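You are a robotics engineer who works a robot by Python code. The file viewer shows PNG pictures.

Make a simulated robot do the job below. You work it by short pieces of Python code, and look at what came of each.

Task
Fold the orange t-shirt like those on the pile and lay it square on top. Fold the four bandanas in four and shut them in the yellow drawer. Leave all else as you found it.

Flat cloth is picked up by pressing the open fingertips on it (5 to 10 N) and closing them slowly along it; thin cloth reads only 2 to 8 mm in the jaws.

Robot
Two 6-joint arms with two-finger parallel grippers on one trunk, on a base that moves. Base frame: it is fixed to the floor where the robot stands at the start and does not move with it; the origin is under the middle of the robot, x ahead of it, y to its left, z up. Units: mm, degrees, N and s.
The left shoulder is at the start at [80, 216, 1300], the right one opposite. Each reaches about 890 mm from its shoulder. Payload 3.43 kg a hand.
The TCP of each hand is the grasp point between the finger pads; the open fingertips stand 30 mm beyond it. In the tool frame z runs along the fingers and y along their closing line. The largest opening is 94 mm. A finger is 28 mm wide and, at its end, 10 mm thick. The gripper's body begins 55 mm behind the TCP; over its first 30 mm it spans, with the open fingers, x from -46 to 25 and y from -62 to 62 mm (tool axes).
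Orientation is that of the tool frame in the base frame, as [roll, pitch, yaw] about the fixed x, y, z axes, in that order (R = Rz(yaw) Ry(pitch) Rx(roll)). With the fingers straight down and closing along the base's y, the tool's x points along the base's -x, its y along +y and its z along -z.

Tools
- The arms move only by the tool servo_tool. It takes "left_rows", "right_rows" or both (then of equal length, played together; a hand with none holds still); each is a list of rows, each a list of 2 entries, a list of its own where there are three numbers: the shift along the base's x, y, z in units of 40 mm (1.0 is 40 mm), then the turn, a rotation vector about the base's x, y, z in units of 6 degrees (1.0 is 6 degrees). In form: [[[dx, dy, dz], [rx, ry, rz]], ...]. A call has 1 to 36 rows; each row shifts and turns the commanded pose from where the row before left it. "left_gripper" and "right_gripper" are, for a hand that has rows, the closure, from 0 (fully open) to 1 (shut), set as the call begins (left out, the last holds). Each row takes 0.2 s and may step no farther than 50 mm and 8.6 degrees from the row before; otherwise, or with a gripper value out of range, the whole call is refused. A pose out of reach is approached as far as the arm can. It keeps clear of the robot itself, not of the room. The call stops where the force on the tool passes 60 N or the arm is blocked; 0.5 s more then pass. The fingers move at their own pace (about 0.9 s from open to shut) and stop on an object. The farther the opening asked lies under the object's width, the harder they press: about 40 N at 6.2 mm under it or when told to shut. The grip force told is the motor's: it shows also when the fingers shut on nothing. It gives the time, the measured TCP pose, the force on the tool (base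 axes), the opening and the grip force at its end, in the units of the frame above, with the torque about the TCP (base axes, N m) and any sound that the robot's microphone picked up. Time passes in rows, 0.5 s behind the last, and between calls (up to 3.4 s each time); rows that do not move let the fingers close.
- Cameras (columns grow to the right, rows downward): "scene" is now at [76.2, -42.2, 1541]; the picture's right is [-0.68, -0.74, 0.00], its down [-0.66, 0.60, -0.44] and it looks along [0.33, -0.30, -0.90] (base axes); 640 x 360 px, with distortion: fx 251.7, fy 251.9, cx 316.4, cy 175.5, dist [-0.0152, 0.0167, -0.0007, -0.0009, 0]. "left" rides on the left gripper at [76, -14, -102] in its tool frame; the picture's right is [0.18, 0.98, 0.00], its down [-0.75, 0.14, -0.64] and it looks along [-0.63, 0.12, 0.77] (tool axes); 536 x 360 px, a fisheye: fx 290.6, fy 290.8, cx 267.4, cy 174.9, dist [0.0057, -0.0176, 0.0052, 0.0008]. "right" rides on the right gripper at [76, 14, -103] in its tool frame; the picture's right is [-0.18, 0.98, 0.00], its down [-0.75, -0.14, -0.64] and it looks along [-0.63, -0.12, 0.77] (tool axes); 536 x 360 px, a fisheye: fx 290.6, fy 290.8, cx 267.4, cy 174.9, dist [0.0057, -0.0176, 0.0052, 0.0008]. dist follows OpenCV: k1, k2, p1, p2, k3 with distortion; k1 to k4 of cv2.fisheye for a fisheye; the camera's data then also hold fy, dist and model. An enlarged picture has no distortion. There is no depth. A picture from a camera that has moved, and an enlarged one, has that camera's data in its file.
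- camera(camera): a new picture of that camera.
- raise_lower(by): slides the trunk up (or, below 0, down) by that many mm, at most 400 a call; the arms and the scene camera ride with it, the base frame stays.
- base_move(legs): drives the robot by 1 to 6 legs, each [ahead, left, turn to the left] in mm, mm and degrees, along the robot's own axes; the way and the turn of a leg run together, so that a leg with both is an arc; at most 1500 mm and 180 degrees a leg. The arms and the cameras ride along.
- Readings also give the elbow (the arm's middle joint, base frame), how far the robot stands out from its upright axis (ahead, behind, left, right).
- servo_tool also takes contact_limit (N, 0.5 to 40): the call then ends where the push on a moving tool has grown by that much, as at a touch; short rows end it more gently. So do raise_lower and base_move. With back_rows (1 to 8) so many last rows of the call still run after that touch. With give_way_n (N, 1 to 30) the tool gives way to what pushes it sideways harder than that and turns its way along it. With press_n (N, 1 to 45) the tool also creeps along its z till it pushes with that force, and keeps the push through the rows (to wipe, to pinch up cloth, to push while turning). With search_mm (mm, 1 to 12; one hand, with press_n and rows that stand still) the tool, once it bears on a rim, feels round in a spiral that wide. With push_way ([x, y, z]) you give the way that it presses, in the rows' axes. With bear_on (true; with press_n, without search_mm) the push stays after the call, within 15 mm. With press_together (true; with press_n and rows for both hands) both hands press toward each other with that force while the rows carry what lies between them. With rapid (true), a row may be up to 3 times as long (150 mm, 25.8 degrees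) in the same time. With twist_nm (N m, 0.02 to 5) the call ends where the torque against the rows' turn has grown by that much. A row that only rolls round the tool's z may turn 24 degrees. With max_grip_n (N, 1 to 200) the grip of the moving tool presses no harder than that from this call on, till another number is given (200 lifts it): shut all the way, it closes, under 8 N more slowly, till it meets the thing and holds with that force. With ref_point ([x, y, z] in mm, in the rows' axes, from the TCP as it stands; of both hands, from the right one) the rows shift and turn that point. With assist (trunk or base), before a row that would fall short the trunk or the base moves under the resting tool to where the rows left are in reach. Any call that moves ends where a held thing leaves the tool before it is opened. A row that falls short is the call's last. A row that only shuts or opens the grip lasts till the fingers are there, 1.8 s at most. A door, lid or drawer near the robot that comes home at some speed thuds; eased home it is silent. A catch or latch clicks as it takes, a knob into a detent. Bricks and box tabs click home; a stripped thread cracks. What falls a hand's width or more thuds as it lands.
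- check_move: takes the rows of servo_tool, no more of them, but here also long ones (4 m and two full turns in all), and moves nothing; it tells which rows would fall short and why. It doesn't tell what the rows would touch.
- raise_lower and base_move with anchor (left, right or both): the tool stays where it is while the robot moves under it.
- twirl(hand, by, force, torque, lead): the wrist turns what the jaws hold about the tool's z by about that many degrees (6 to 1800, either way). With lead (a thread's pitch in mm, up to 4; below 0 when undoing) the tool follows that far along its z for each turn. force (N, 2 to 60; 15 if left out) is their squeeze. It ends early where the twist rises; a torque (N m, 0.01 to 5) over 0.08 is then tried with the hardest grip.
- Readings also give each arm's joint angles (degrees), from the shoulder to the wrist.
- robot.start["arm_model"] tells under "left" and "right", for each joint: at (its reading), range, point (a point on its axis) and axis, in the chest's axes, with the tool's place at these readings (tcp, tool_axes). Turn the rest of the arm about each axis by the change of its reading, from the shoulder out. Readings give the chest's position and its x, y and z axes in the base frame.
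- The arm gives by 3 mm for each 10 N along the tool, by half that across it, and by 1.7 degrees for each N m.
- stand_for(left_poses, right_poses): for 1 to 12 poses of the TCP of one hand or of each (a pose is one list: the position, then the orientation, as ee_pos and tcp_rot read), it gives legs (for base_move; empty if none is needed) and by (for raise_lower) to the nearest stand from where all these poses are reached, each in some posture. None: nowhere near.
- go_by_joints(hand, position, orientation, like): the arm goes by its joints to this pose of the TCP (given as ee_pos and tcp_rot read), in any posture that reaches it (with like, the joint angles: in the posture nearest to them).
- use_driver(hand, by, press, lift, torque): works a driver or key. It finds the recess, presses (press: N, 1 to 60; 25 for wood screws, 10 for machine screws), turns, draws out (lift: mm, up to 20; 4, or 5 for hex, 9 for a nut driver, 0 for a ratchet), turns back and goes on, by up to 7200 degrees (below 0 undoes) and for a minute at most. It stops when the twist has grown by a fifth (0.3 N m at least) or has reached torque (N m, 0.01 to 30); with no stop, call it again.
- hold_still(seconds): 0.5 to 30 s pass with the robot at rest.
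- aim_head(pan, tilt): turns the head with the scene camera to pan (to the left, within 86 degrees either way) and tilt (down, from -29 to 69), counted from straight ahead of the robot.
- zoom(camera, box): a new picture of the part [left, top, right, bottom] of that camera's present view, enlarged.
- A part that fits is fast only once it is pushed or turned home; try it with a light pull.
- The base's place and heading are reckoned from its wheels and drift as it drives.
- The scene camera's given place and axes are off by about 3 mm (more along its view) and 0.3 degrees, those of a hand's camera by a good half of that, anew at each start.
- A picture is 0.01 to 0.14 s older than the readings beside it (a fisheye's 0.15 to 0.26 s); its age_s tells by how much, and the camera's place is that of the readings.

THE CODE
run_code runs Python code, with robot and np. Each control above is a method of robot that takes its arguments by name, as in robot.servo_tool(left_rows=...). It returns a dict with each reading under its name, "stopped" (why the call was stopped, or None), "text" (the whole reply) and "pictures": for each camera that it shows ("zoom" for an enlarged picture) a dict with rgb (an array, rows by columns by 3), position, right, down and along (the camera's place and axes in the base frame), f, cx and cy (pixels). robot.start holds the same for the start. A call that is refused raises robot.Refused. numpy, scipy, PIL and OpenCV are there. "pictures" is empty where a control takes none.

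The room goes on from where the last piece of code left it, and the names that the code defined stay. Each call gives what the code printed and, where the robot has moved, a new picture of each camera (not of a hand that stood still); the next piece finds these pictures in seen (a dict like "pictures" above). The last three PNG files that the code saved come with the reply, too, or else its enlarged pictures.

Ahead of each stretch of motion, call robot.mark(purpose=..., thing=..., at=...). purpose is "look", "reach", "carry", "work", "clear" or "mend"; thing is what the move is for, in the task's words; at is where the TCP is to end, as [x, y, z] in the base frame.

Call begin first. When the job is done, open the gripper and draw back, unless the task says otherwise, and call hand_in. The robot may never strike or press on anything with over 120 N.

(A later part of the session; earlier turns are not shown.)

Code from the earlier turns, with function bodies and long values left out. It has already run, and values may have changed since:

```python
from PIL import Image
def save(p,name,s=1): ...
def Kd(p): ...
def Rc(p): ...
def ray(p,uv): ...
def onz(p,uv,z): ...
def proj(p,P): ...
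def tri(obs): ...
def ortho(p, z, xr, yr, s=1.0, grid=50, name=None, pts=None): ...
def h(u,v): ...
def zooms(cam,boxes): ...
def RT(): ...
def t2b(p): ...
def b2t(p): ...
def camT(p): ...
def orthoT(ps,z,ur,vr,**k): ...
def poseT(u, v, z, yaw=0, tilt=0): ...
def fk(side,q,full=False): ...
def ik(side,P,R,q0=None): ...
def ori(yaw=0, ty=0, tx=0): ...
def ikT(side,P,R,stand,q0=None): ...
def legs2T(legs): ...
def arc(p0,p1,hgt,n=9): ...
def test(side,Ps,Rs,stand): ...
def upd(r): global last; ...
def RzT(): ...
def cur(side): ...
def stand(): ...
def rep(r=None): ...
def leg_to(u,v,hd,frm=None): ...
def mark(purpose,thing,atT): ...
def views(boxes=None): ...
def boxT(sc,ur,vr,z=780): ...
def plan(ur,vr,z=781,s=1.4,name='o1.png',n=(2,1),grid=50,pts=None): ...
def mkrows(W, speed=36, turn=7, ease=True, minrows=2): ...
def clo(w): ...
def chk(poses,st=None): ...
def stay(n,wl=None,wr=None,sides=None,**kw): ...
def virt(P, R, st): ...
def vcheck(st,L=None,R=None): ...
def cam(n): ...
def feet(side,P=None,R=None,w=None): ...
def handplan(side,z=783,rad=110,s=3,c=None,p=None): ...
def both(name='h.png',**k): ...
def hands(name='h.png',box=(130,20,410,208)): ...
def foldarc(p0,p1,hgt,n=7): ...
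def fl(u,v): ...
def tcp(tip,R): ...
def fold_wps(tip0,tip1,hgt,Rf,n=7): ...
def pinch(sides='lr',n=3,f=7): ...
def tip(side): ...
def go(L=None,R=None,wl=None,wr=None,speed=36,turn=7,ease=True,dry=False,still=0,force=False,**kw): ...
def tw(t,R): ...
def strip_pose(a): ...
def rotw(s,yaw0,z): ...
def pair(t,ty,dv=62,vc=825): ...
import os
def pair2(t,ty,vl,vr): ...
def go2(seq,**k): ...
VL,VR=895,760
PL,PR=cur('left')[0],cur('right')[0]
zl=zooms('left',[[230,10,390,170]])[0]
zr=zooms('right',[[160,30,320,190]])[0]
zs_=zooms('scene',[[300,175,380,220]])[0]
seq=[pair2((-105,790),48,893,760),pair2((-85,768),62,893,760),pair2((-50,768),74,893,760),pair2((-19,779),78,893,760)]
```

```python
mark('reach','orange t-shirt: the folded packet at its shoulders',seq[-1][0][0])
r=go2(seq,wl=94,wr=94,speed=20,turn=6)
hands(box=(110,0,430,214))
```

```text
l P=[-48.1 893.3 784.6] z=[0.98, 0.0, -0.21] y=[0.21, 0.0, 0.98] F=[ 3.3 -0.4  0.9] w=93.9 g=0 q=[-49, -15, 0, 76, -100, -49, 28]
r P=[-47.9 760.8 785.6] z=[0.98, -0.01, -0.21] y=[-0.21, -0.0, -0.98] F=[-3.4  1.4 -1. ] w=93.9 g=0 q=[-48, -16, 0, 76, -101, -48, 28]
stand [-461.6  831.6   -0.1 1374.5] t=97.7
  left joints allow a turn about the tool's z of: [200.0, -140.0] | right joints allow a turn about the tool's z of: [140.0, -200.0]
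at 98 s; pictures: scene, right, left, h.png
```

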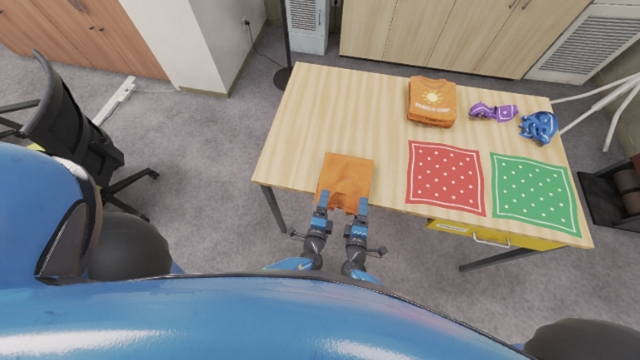

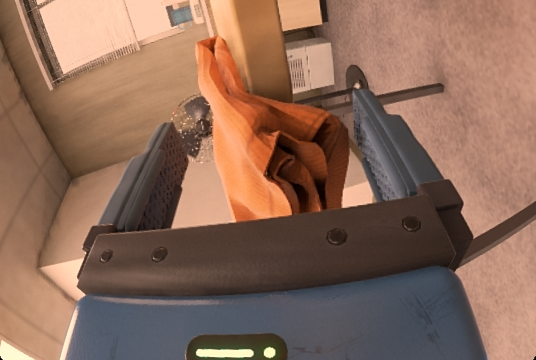

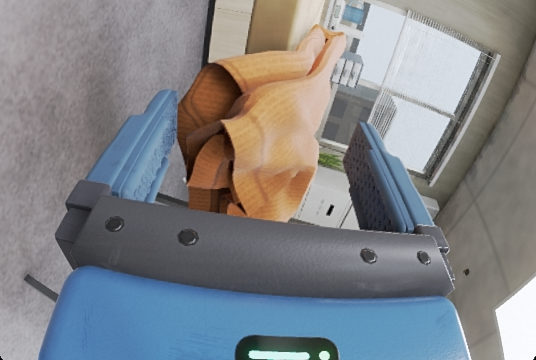

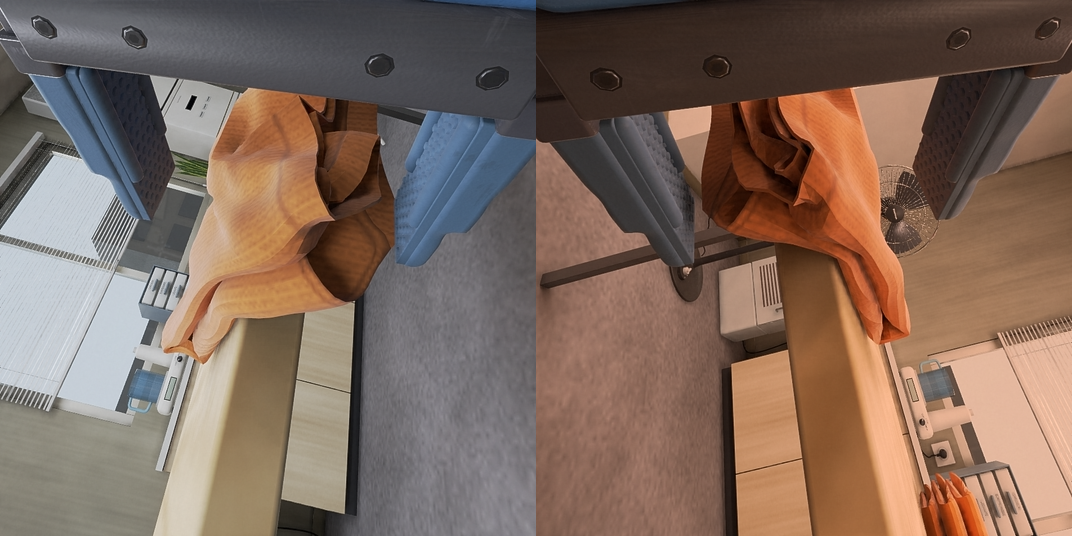

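```python
mark('reach','orange t-shirt: grip the packet',cur('left')[0]+[0,0,4])
PL,PR=cur('left')[0],cur('right')[0]
r=go(L=[PL+[1,0,4]],R=[PR+[1,0,3]],wl=0,wr=0,speed=2,ease=False,still=4,max_grip_n=25)
hands(box=(110,0,430,214))
DV=66.5
lay=[(385,1085,62),(400,1050,55),(450,1010,42),(510,960,26),(555,905,10),(570,862,2),(610,865,8),(650,868,15)]
for st in [(-140,528,0,1260),(-140,528,0,1300),(-135,528,0,1220)]:
    s=[pair((a,b),c,DV,528) for a,b,c in lay]
    print(st,vcheck(st,L=[a for a,b in s],R=[b for a,b in s])[:500])
```

```text
l P=[-47.2 893.5 788.8] z=[0.98, -0.0, -0.21] y=[0.21, 0.0, 0.98] F=[3.9 0.9 1.8] w=51.8 g=0 q=[-49, -15, 0, 77, -99, -48, 27]
r P=[-47.6 760.6 788.1] z=[0.98, -0.01, -0.21] y=[-0.21, -0.0, -0.98] F=[-3.3  2.1 -1.3] w=47.7 g=0 q=[-48, -16, 0, 77, -100, -48, 28]
stand [-461.9  831.6   -0.1 1374.5] t=99.6
  left joints allow a turn about the tool's z of: [200.0, -140.0] | right joints allow a turn about the tool's z of: [140.0, -200.0]
(-140, 528, 0, 1260) right hand would fall short: row 8 (row 8: the arm is stretched; short by 4.0 mm and 1.0 degrees; the last pose is in reach with the trunk moved by -50.0 mm; with assist the robot looks for a place from which the rows are in reach)
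(-140, 528, 0, 1300) left hand would fall short: row 8 (row 8: the arm is stretched; short by 36.0 mm and 7.0 degrees; the last pose is in reach with the trunk moved by -50.0 mm; with assist the robot looks for a place from which the rows are in reach)
right hand would fall short: row 8 (row 8: the arm is stretched; short by 36.0 mm and 7.0 degrees; the last pose is in reach with the trunk moved by -50.0 mm; with assist the robot looks for a place from which the rows are in reach)
(-135, 528, 0, 1220) every row is in reach
at 100 s; pictures: scene, right, left, h.png
```

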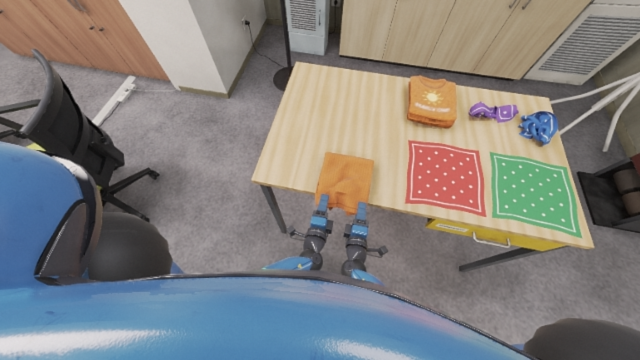

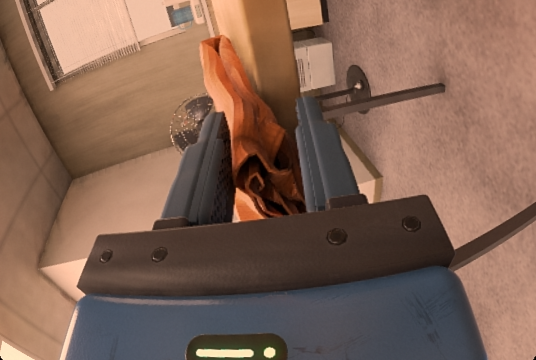

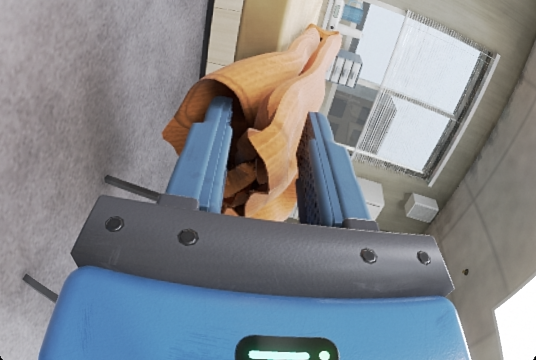

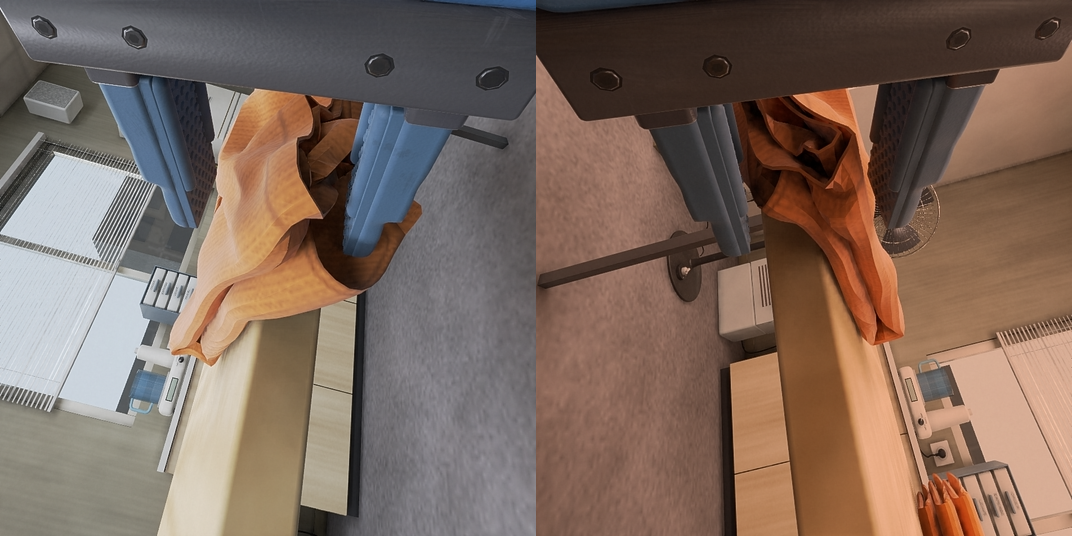

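```python
rr=robot.camera(camera='left'); print({k:v for k,v in rr.items() if 'width' in k or k=='time_s'})
hands(box=(130,30,410,218))
zl=zooms('left',[[140,30,320,210]])[0]; save(zl['rgb'][::-1,::-1].copy(),'z2.png',1.5)
```

```text
{}
at 101 s; pictures: h.png, z2.png
```

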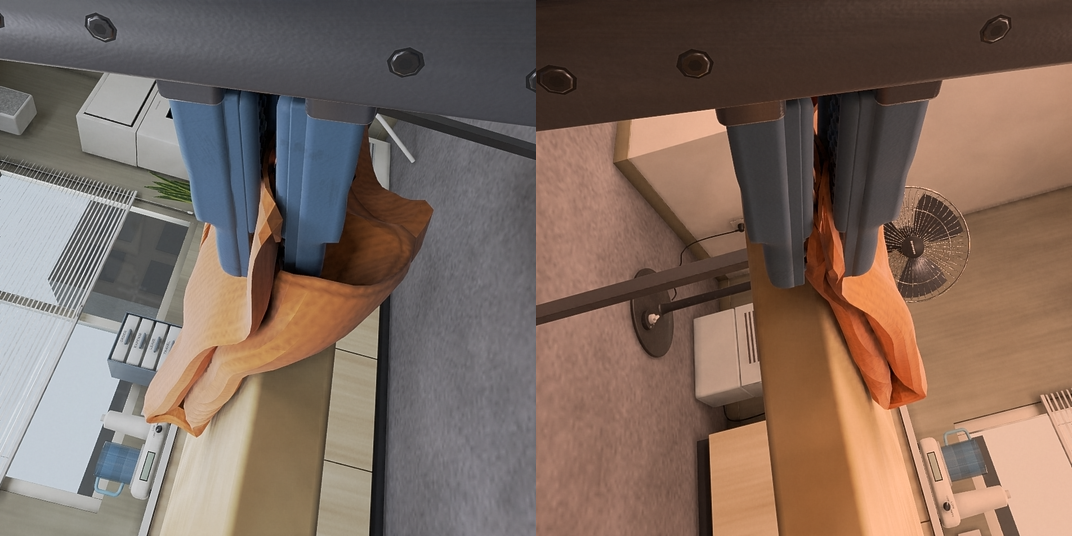

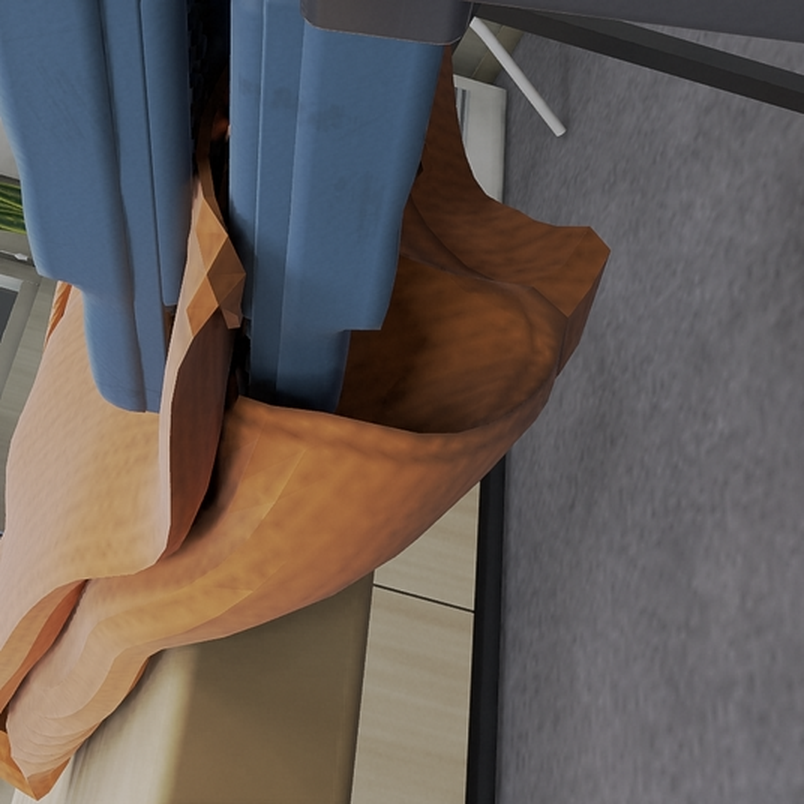

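```python
mark('mend','orange t-shirt: grip all layers with the left hand',tcp([-15,893,760],ori(-90,88)))
r=go(L=[tw([-45,893,785],ori(-90,74)),tw([-85,893,785],ori(-90,63))],wl=30,speed=16)
r=go(L=[tw([-90,893,762],ori(-90,62)),tw([-58,893,758],ori(-90,76)),tw([-16,893,759],ori(-90,88))],wl=94,speed=13,turn=5,max_grip_n=200)
hands(box=(110,0,430,214))
```

```text
l P=[-111.7  892.3  798.3] z=[0.89, -0.0, -0.45] y=[0.45, 0.0, 0.89] F=[ 3.3 -0.6  0.6] w=30.2 g=0 q=[-61, -24, 0, 95, -70, -56, 6]
r P=[-47.2 760.8 788.3] z=[0.98, -0.01, -0.2] y=[-0.2, -0.0, -0.98] F=[-3.2  2.7  1.5] w=9.8 g=23 q=[-48, -16, 0, 77, -101, -48, 28]
stand [-462.   831.5   -0.1 1374.5] t=103.1
  left joints allow a turn about the tool's z of: [170.0, -130.0]
l P=[-45.8 892.9 760.3] z=[1.0, 0.0, -0.04] y=[0.04, -0.01, 1.0] F=[ 3.9 -0.4  0.3] w=93.6 g=0 q=[-50, -7, 0, 55, -118, -60, 49]
r P=[-47.3 760.9 788.6] z=[0.98, -0.01, -0.2] y=[-0.2, -0.0, -0.98] F=[-3.5  2.5  1.4] w=9.8 g=24 q=[-48, -16, 0, 77, -101, -48, 28]
stand [-461.9  831.5   -0.1 1374.5] t=105.3
  left joints allow a turn about the tool's z of: [220.0, -120.0]
at 105 s; pictures: scene, right, left, h.png
```

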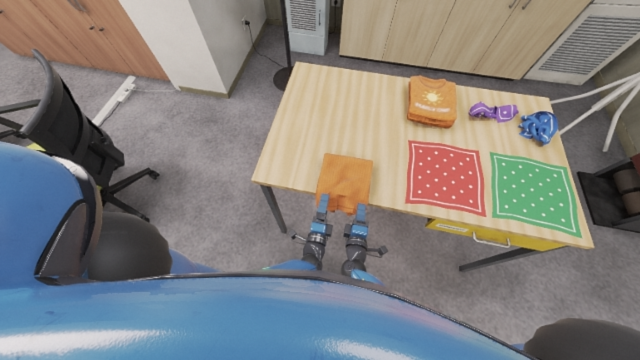

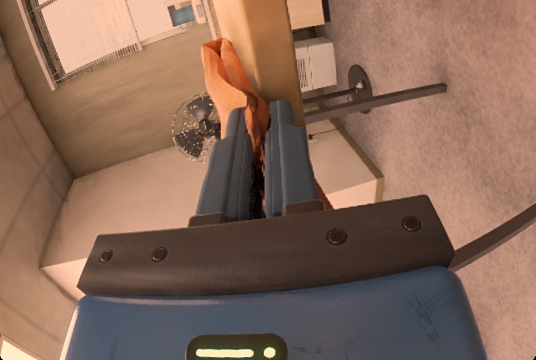

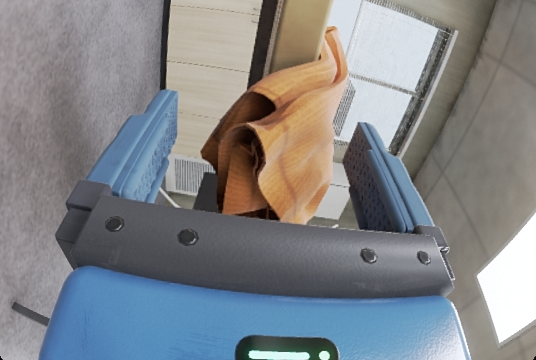

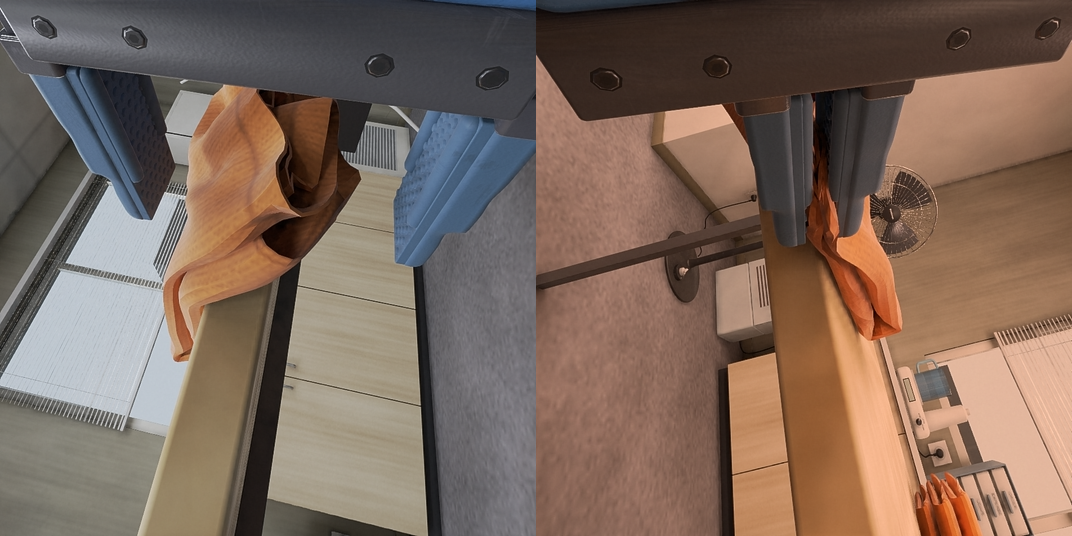

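```python
mark('reach','orange t-shirt: grip the packet',tcp([-18,893,783],ori(-90,78)))
r=go(L=[tw([-18,893,775],ori(-90,85))],wl=60,speed=10,ease=False)
r=go(L=[tw([-18,893,783],ori(-90,78))],wl=0,speed=4,turn=4,ease=False,still=5,max_grip_n=25)
hands(box=(130,30,410,218))
```

```text
l P=[-48.2 893.7 777.8] z=[1.0, -0.0, -0.08] y=[0.08, 0.0, 1.0] F=[ 2.6 -0.2 -1.5] w=59.5 g=0 q=[-50, -11, 0, 65, -112, -55, 41]
r P=[-47.1 760.9 788.6] z=[0.98, -0.01, -0.2] y=[-0.2, -0.0, -0.98] F=[-3.4  2.6  1.4] w=9.8 g=23 q=[-48, -16, 0, 77, -101, -48, 28]
stand [-461.8  831.3   -0.1 1374.5] t=106.2
  left joints allow a turn about the tool's z of: [210.0, -130.0]
l P=[-47.3 892.6 788.8] z=[0.98, -0.0, -0.21] y=[0.21, 0.0, 0.98] F=[ 3.  -1.2  1.7] w=9.4 g=10 q=[-49, -15, 0, 77, -99, -48, 28]
r P=[-47.3 760.9 788.7] z=[0.98, -0.01, -0.2] y=[-0.2, -0.0, -0.98] F=[-3.3  2.5  1.2] w=9.8 g=23 q=[-48, -16, 0, 77, -101, -48, 28]
stand [-462.2  831.5   -0.1 1374.5] t=108.3
  left joints allow a turn about the tool's z of: [200.0, -140.0]
at 108 s; pictures: scene, left, h.png
```

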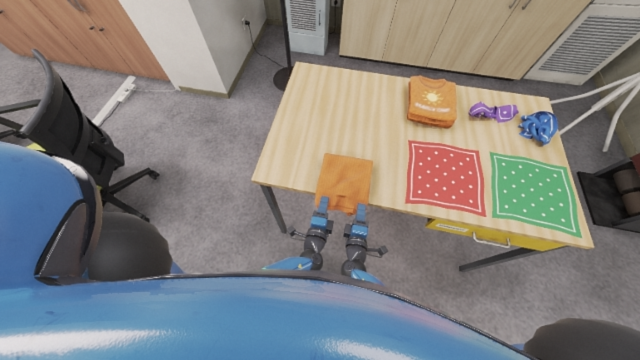

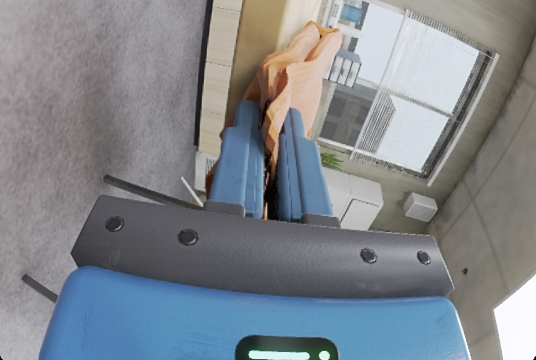

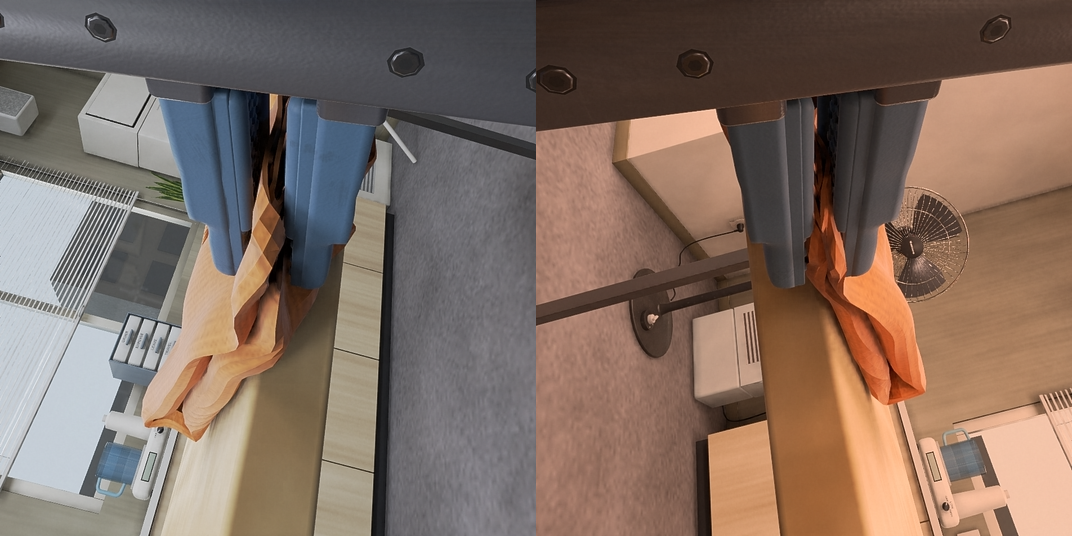

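```python
VL,VR=892.7,760.8
seq=[pair2((-14,820),77,VL,VR),pair2((30,915),70,VL,VR),pair2((65,1020),62,VL,VR),pair2((62,1225),58,VL,VR)]
mark('carry','orange t-shirt: folded packet to the pile',seq[-1][0][0])
r=go2(seq,speed=30,wl=0,wr=0,max_grip_n=30)
sc=cam('scene'); z=zooms('scene',[[250,110,450,260]])[0]; save(z,'z1.png',1.6)
hands(box=(130,0,410,218))
```

```text
l P=[  36.4  892.8 1240.8] z=[0.85, 0.0, -0.53] y=[0.53, -0.0, 0.85] F=[ 1.7 -2.   0.6] w=8.3 g=28 q=[-32, 22, 0, 143, -29, -109, -82]
r P=[  37.1  760.  1240.7] z=[0.85, 0.0, -0.53] y=[-0.53, 0.0, -0.85] F=[-1.9  2.9 -1.3] w=9.4 g=27 q=[-30, 22, 0, 144, -27, -109, -82]
stand [-461.4  831.6   -0.1 1374.5] t=112.4
  left joints allow a turn about the tool's z of: [90.0, -250.0] | right joints allow a turn about the tool's z of: [250.0, -90.0]
at 113 s; pictures: scene, right, left, z1.png, h.png
```

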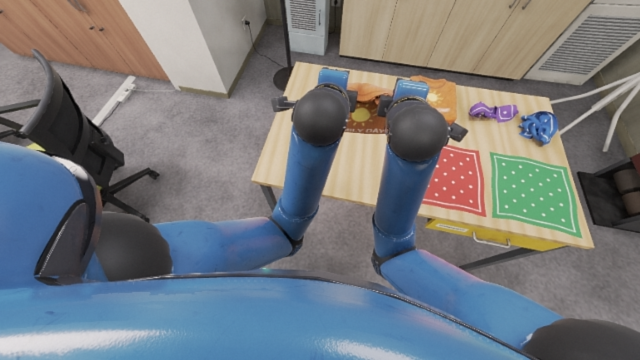

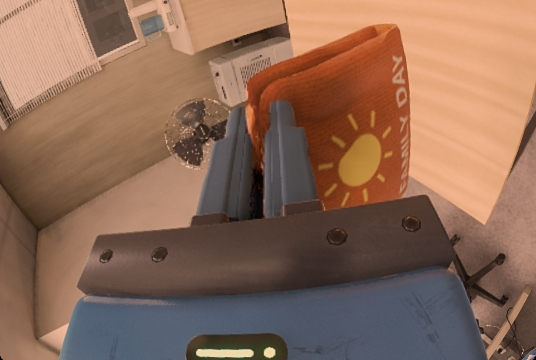

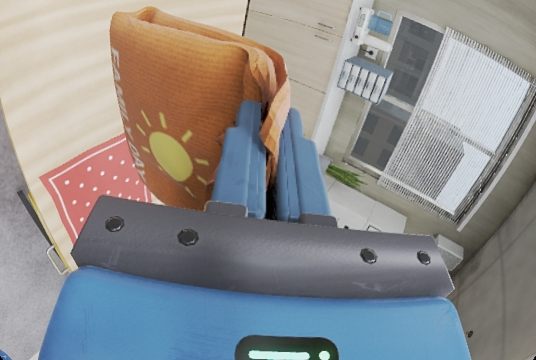

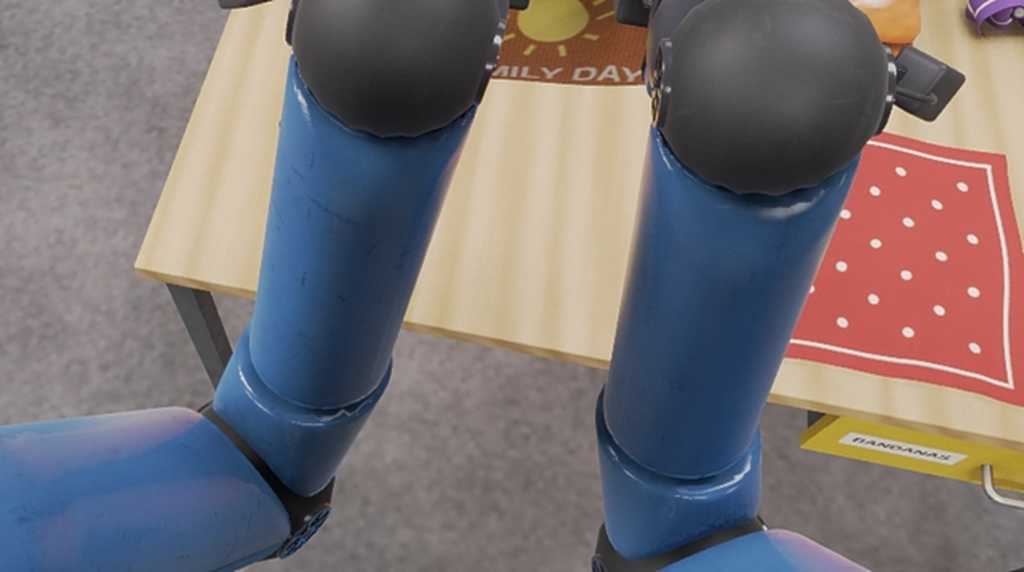

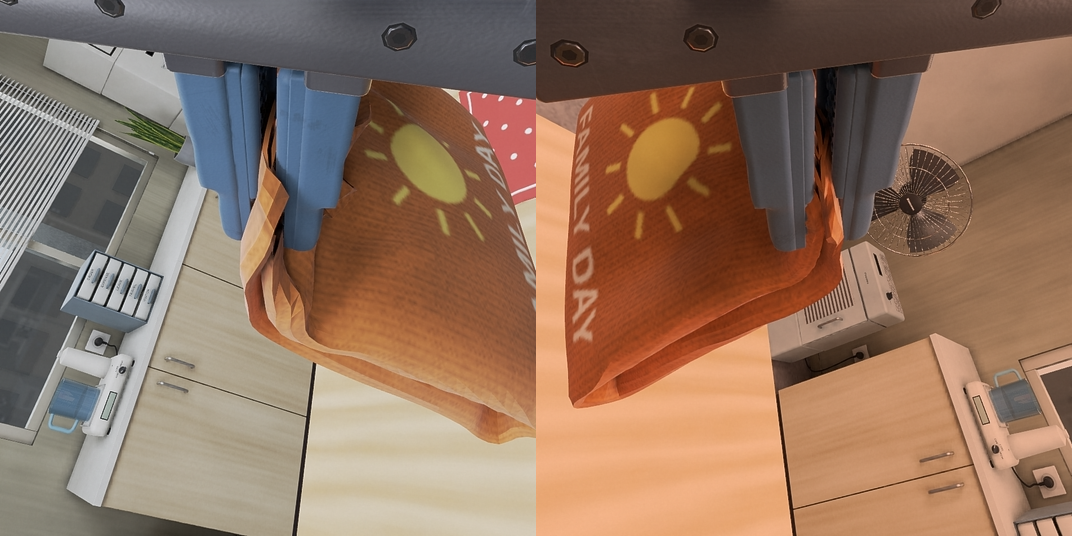

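```python
mark('carry','orange t-shirt: folded packet to the pile',[360,594,1240])
r=upd(robot.base_move(legs=[leg_to(-143,526,0)])); rep(r)
raw=plan((0,760),(-60,1200),z=780,s=1,n=(2,2))
```

```text
l P=[ 357.2  589.4 1241.1] z=[0.85, 0.01, -0.53] y=[0.53, 0.0, 0.85] F=[ 2.4 -1.2 -0.9] w=8.3 g=28 q=[-32, 22, 0, 143, -29, -109, -82]
r P=[ 358.   456.9 1240.3] z=[0.85, 0.01, -0.53] y=[-0.53, 0.0, -0.85] F=[-2.3  2.3 -1. ] w=9.4 g=27 q=[-30, 22, 0, 144, -27, -109, -82]
stand [-140.5  524.6    0.3 1374.5] t=116.8
at 117 s; pictures: scene, right, left, o1.png
```

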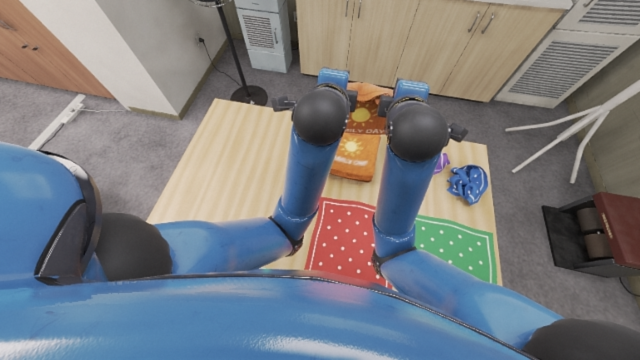

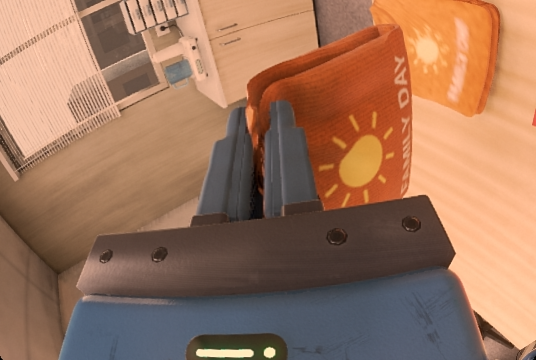

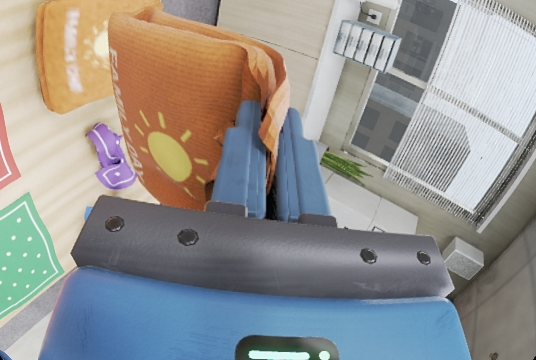

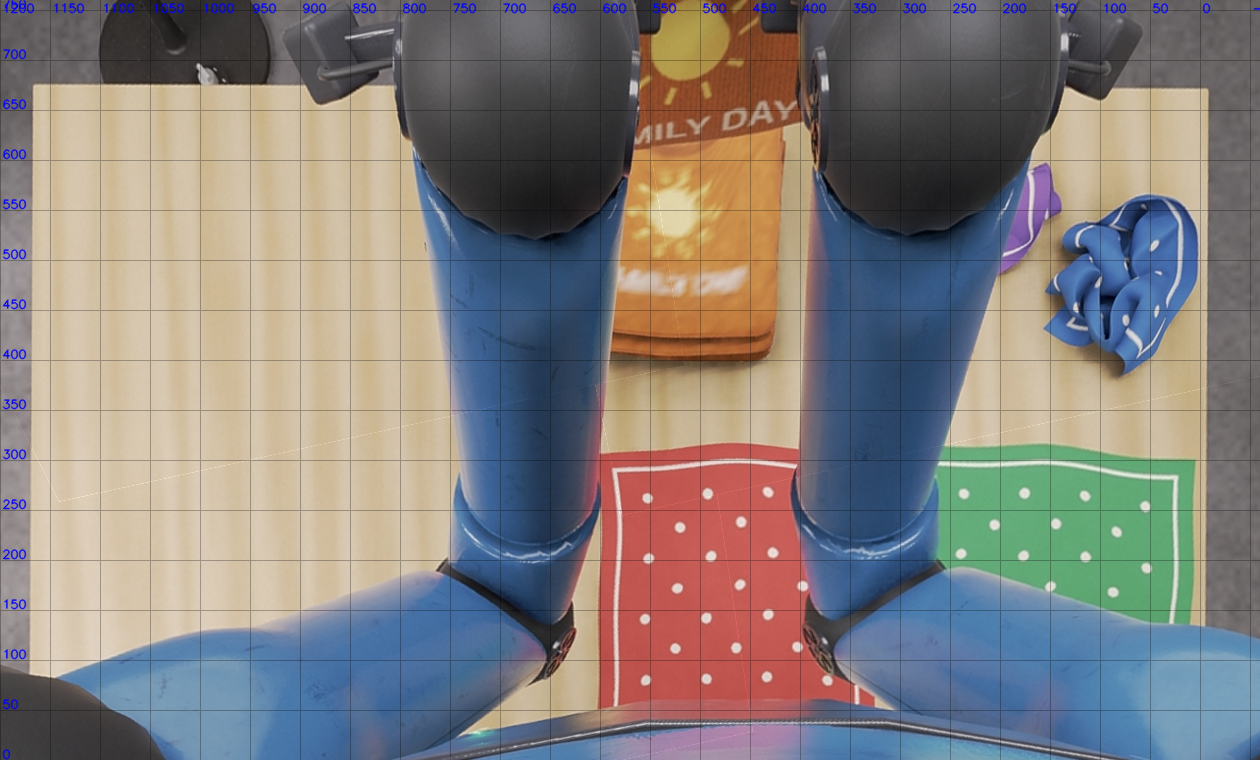

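```python
zl=zooms('left',[[20,0,240,220]])[0]; zr=zooms('right',[[290,0,510,220]])[0]
Image.fromarray(np.hstack([zl['rgb'],zr['rgb']])).save('z2.png')
zs_=zooms('scene',[[310,80,420,190]])[0]; save(zs_,'z1.png',2)
```

```text
at 117 s; pictures: z2.png, z1.png
```

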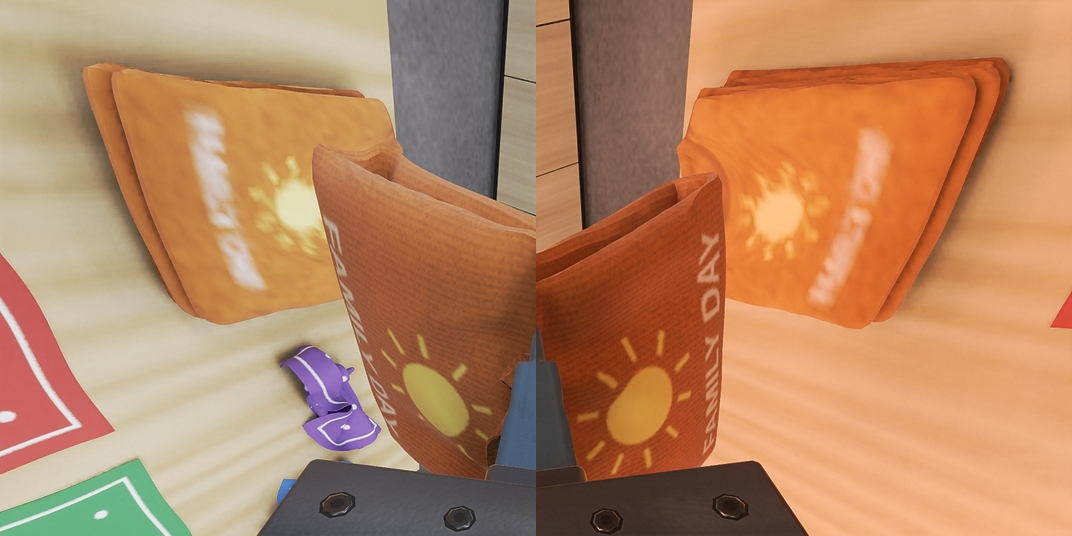

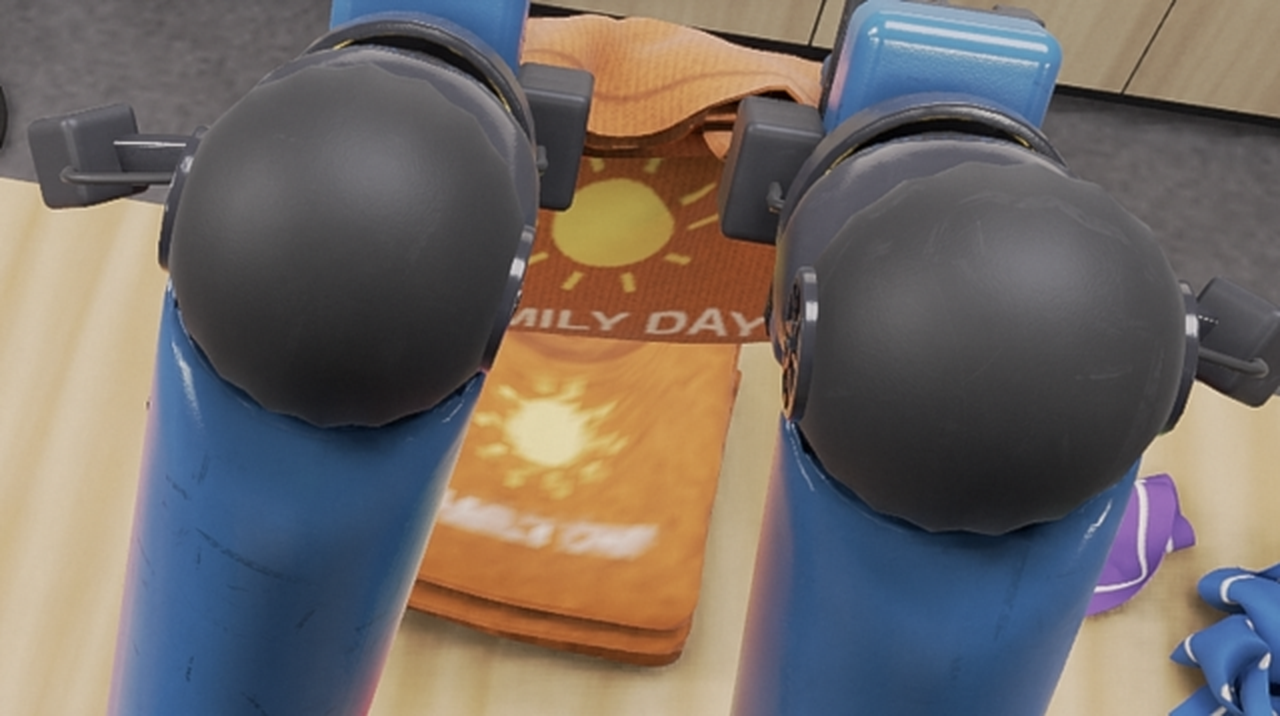

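```python
def T3(obs):
    X,e=tri(obs); print(b2t(X).round(1),e); return b2t(X)
print('pile sun'); T3([(zl,(297,208)),(zr,(778-536,217)),(zs_,h(548,432))])
print('pile near-left top'); T3([(zl,(116,74)),(zr,(866-536,326))])
print('pile near-right top'); T3([(zl,(221,323)),(zr,(972-536,80)),(zs_,h(690,625))])
print('pile text'); T3([(zl,(203,112)),(zr,(822-536,300))]); T3([(zl,(252,285)),(zr,(877-536,135))])
print('packet sun'); T3([(zl,(436,400)),(zr,(641-536,406)),(zs_,h(613,222))])
print('F'); T3([(zl,(327,222)),(zr,(713-536,449))])
print('Y'); T3([(zl,(393,432)),(zr,(718-536,248)),(zs_,h(741,337))])
print(tip('left'),tip('right'))
```

```text
pile sun
[505.9 531.  839.7] [2.7, 3.2, 3.2]
pile near-left top
[407.7 619.7 834.2] [0.5, 0.5]
pile near-right top
[407.2 436.3 831.3] [5.2, 3.6, 5.8]
pile text
[449.5 603.4 838.3] [0.1, 0.1]
[447.2 468.  837.9] [1.1, 1.1]
packet sun
[ 387.7  524.6 1146.8] [1.4, 2.0, 2.1]
F
[ 383.7  598.4 1082.4] [0.4, 0.4]
Y
[ 395.6  462.7 1089.4] [3.1, 1.4, 4.3]
[ 382.7  589.7 1225.3] [ 383.4  457.2 1224.4]
at 117 s; pictures: none, as the robot has not moved
```

```python
VL,VR=528+66,528-66
def pair3(t,ty,dl=0): return tw([t[0]+dl,VL,t[1]],ori(-90,ty)),tw([t[0],VR,t[1]],ori(90,ty))
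mark('carry','orange t-shirt: lay it on the pile',[583,VL,895])
r=upd(robot.raise_lower(by=-150)); rep(r)
seq=[pair3((394,1040),55,1),pair3((418,1018),50,2),pair3((470,980),38,4),pair3((524,932),24,5),pair3((562,890),10,6),pair3((574,868),2,6)]
r=go2(seq,speed=20,turn=5)
hands(box=(110,0,430,214))
raw=plan((330,700),(380,680),z=860,s=2.4,n=(1,1),grid=20)
```

```text
l P=[ 356.4  590.8 1092.3] z=[0.85, 0.01, -0.53] y=[0.53, 0.0, 0.85] F=[ 2.2 -2.1 -0.3] w=8.3 g=28 q=[-32, 22, 0, 143, -29, -109, -82]
r P=[ 357.5  457.7 1091.8] z=[0.85, 0.01, -0.53] y=[-0.53, 0.0, -0.85] F=[-0.6  3.  -1.3] w=9.4 g=26 q=[-30, 22, 0, 144, -27, -109, -82]
stand [-141.5  525.6    0.3 1225. ] t=119.9
l P=[578.9 593.  897.5] z=[0.03, 0.0, -1.0] y=[1.0, 0.0, 0.03] F=[-0.   0.9 -0.4] w=8.3 g=28 q=[-14, 60, 0, 41, 0, -99, -77]
r P=[572.8 461.8 898. ] z=[0.03, 0.0, -1.0] y=[-1.0, -0.0, -0.03] F=[-0.6  1.3  0.5] w=9.3 g=28 q=[-13, 58, 0, 46, 0, -102, -77]
stand [-141.5  525.4    0.3 1225. ] t=123.9
  left joints allow a turn about the tool's z of: [90.0, -250.0] | right joints allow a turn about the tool's z of: [240.0, -90.0]
at 124 s; pictures: scene, right, left, h.png, o1.png
```

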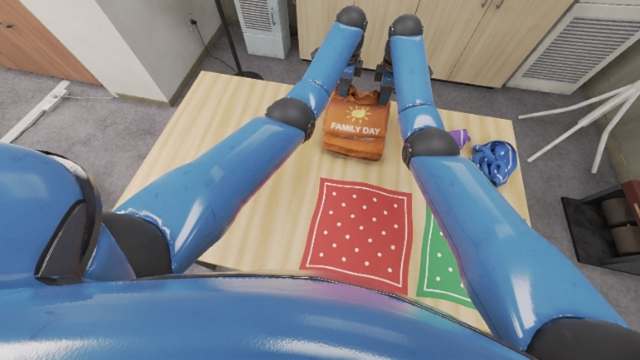

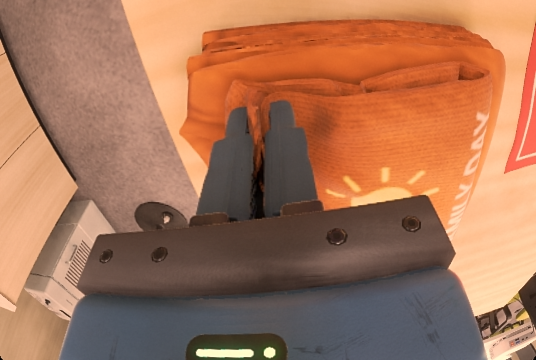

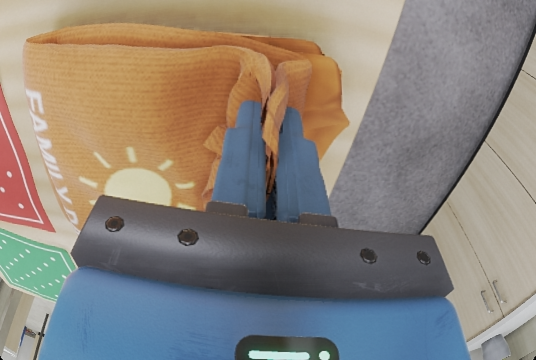

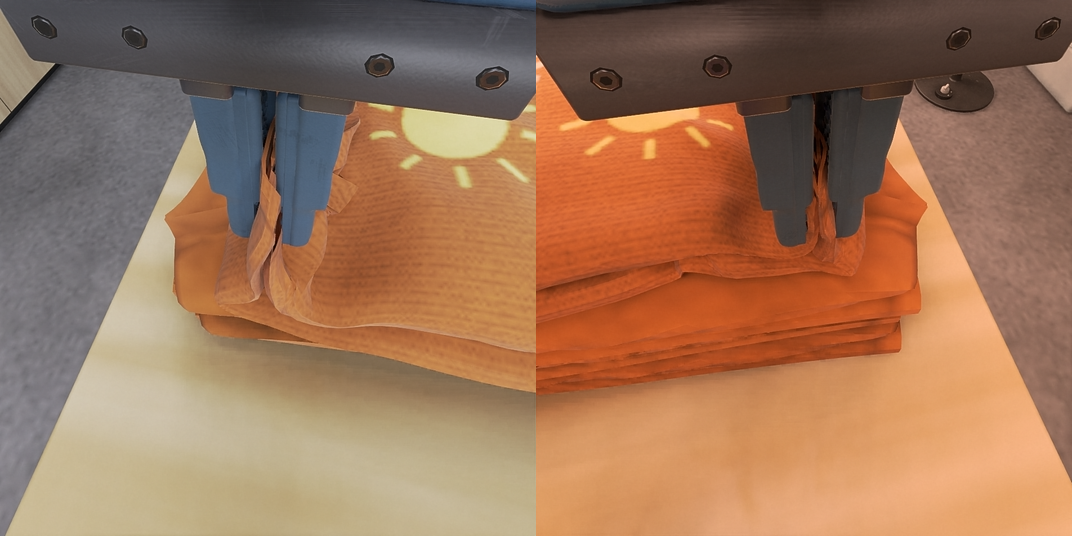

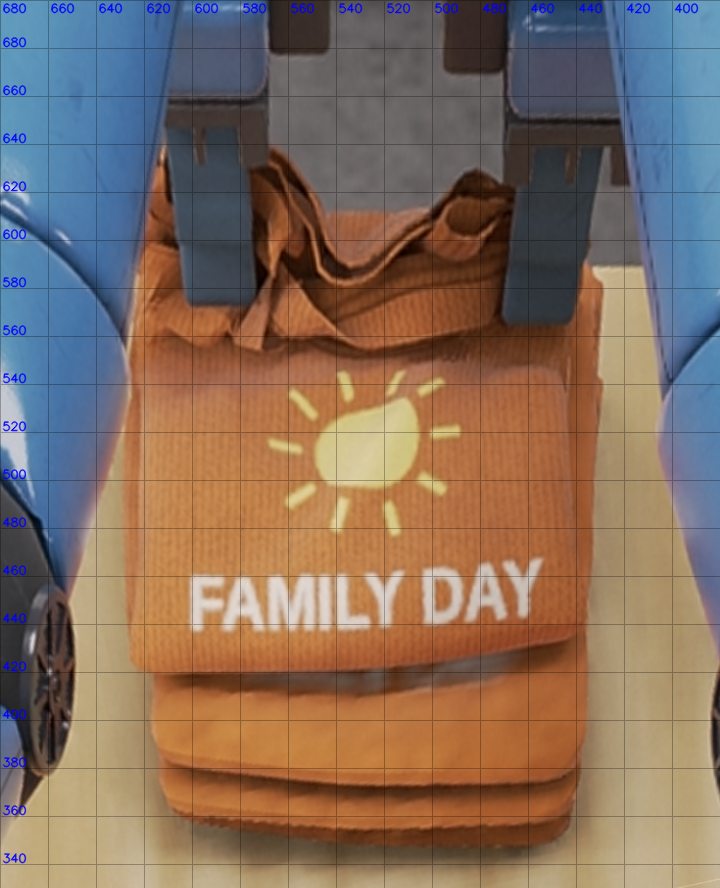

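```python
zl=zooms('left',[[0,0,260,260]])[0]; zr=zooms('right',[[270,0,530,260]])[0]
Image.fromarray(np.hstack([zl['rgb'],zr['rgb']])).save('z2.png')
zs_=zooms('scene',[[310,75,410,165]])[0]; save(zs_,'z1.png',2)
```

```text
at 124 s; pictures: z2.png, z1.png
```

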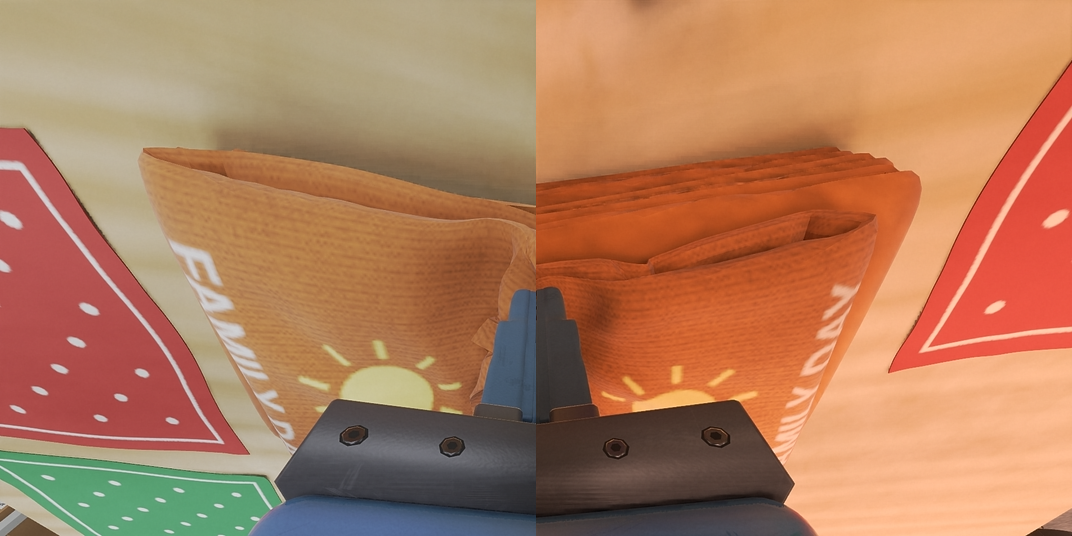

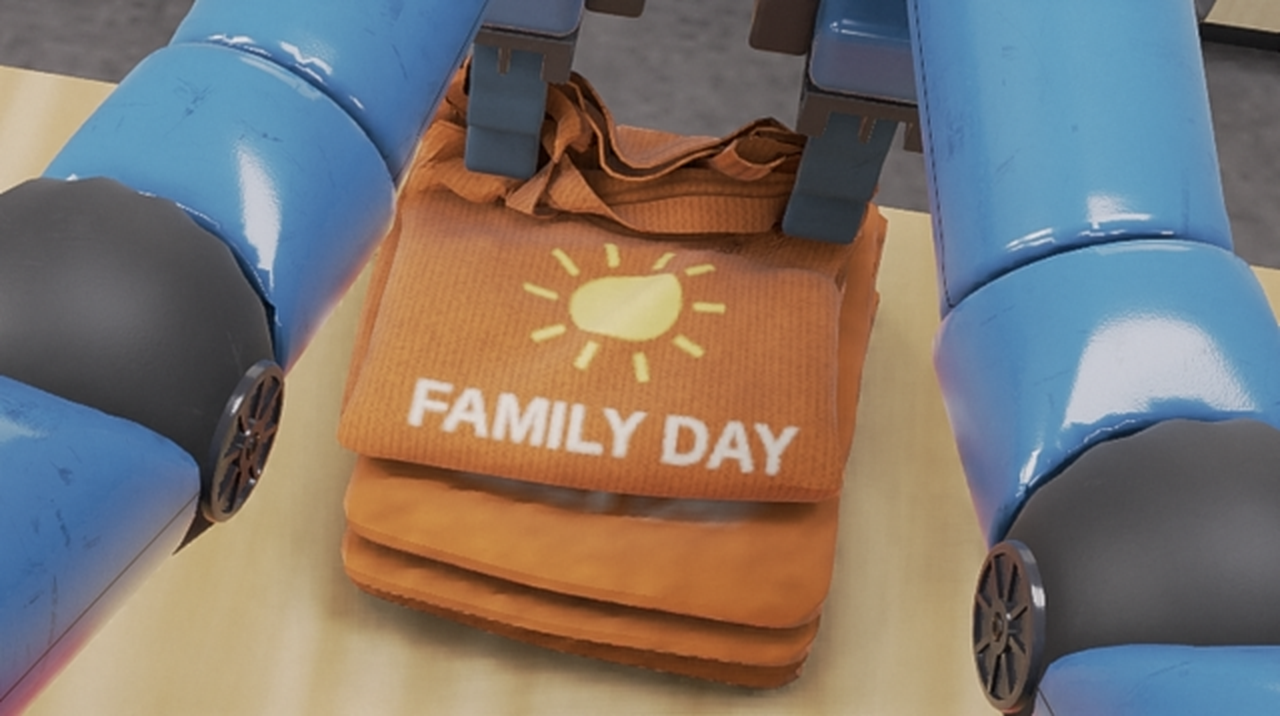

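```python
print('F bottom'); T3([(zl,(173,243)),(zs_,h(412,424))])
print('F top'); T3([(zl,(207,252)),(zs_,h(420,381))])
print('Y bottom'); T3([(zr,(853-536,296)),(zs_,h(771,472))])
print('Y top'); T3([(zr,(834-536,288)),(zs_,h(796,428))])
print('left crease corner'); T3([(zl,(141,152)),(zs_,h(340,440))])
print('right crease corner'); T3([(zr,(874-536,216)),(zs_,h(841,495))])
print('pile corner'); T3([(zr,(918-536,180)),(zs_,h(818,618))])
print('ray'); T3([(zl,(377,342)),(zs_,h(526,286))])
print('ray'); T3([(zr,(678-536,368)),(zs_,h(723,308))])
```

```text
F bottom
[431.6 599.9 866.2] [1.9, 1.9]
F top
[447.7 600.7 871.8] [2.4, 2.4]
Y bottom
[439.6 467.3 868.8] [4.8, 4.8]
Y top
[454.9 459.6 876.2] [2.8, 2.8]
left crease corner
[426.9 627.2 855.4] [2.4, 2.4]
right crease corner
[439.2 439.1 861.5] [3.8, 3.8]
pile corner
[403.1 438.2 832.1] [4.4, 4.4]
ray
[503.9 568.1 870.7] [1.7, 1.7]
ray
[509.2 492.2 875.1] [2.7, 2.7]
at 124 s; pictures: none, as the robot has not moved
```

```python
tl,tr=tip('left'),tip('right')
mark('carry','orange t-shirt: square it on the pile',tl+[-22,-3,34])
r=go(L=[tw(tl+[-10,-1,8],ori(-90,0)),tw(tl+[-23,-3,6],ori(-90,-3))],R=[tw(tr+[-13,-1,8],ori(90,0)),tw(tr+[-30,-3,6],ori(90,-3))],speed=7)
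hands(box=(0,0,536,360))
raw=plan((330,700),(380,680),z=860,s=2.4,n=(1,1),grid=20)
```

```text
l P=[558.9 590.7 903.5] z=[-0.05, -0.0, -1.0] y=[1.0, 0.0, -0.05] F=[ 1.7 -1.6  0. ] w=8.3 g=28 q=[-14, 60, 0, 43, 1, -106, -76]
r P=[545.7 459.7 902.9] z=[-0.05, -0.0, -1.0] y=[-1.0, 0.0, 0.05] F=[0.5 0.7 1.8] w=9.3 g=27 q=[-13, 55, 0, 52, 0, -110, -76]
stand [-141.   525.7    0.3 1225. ] t=125.7
  left joints allow a turn about the tool's z of: [90.0, -240.0] | right joints allow a turn about the tool's z of: [240.0, -90.0]
at 126 s; pictures: scene, right, left, h.png, o1.png
```

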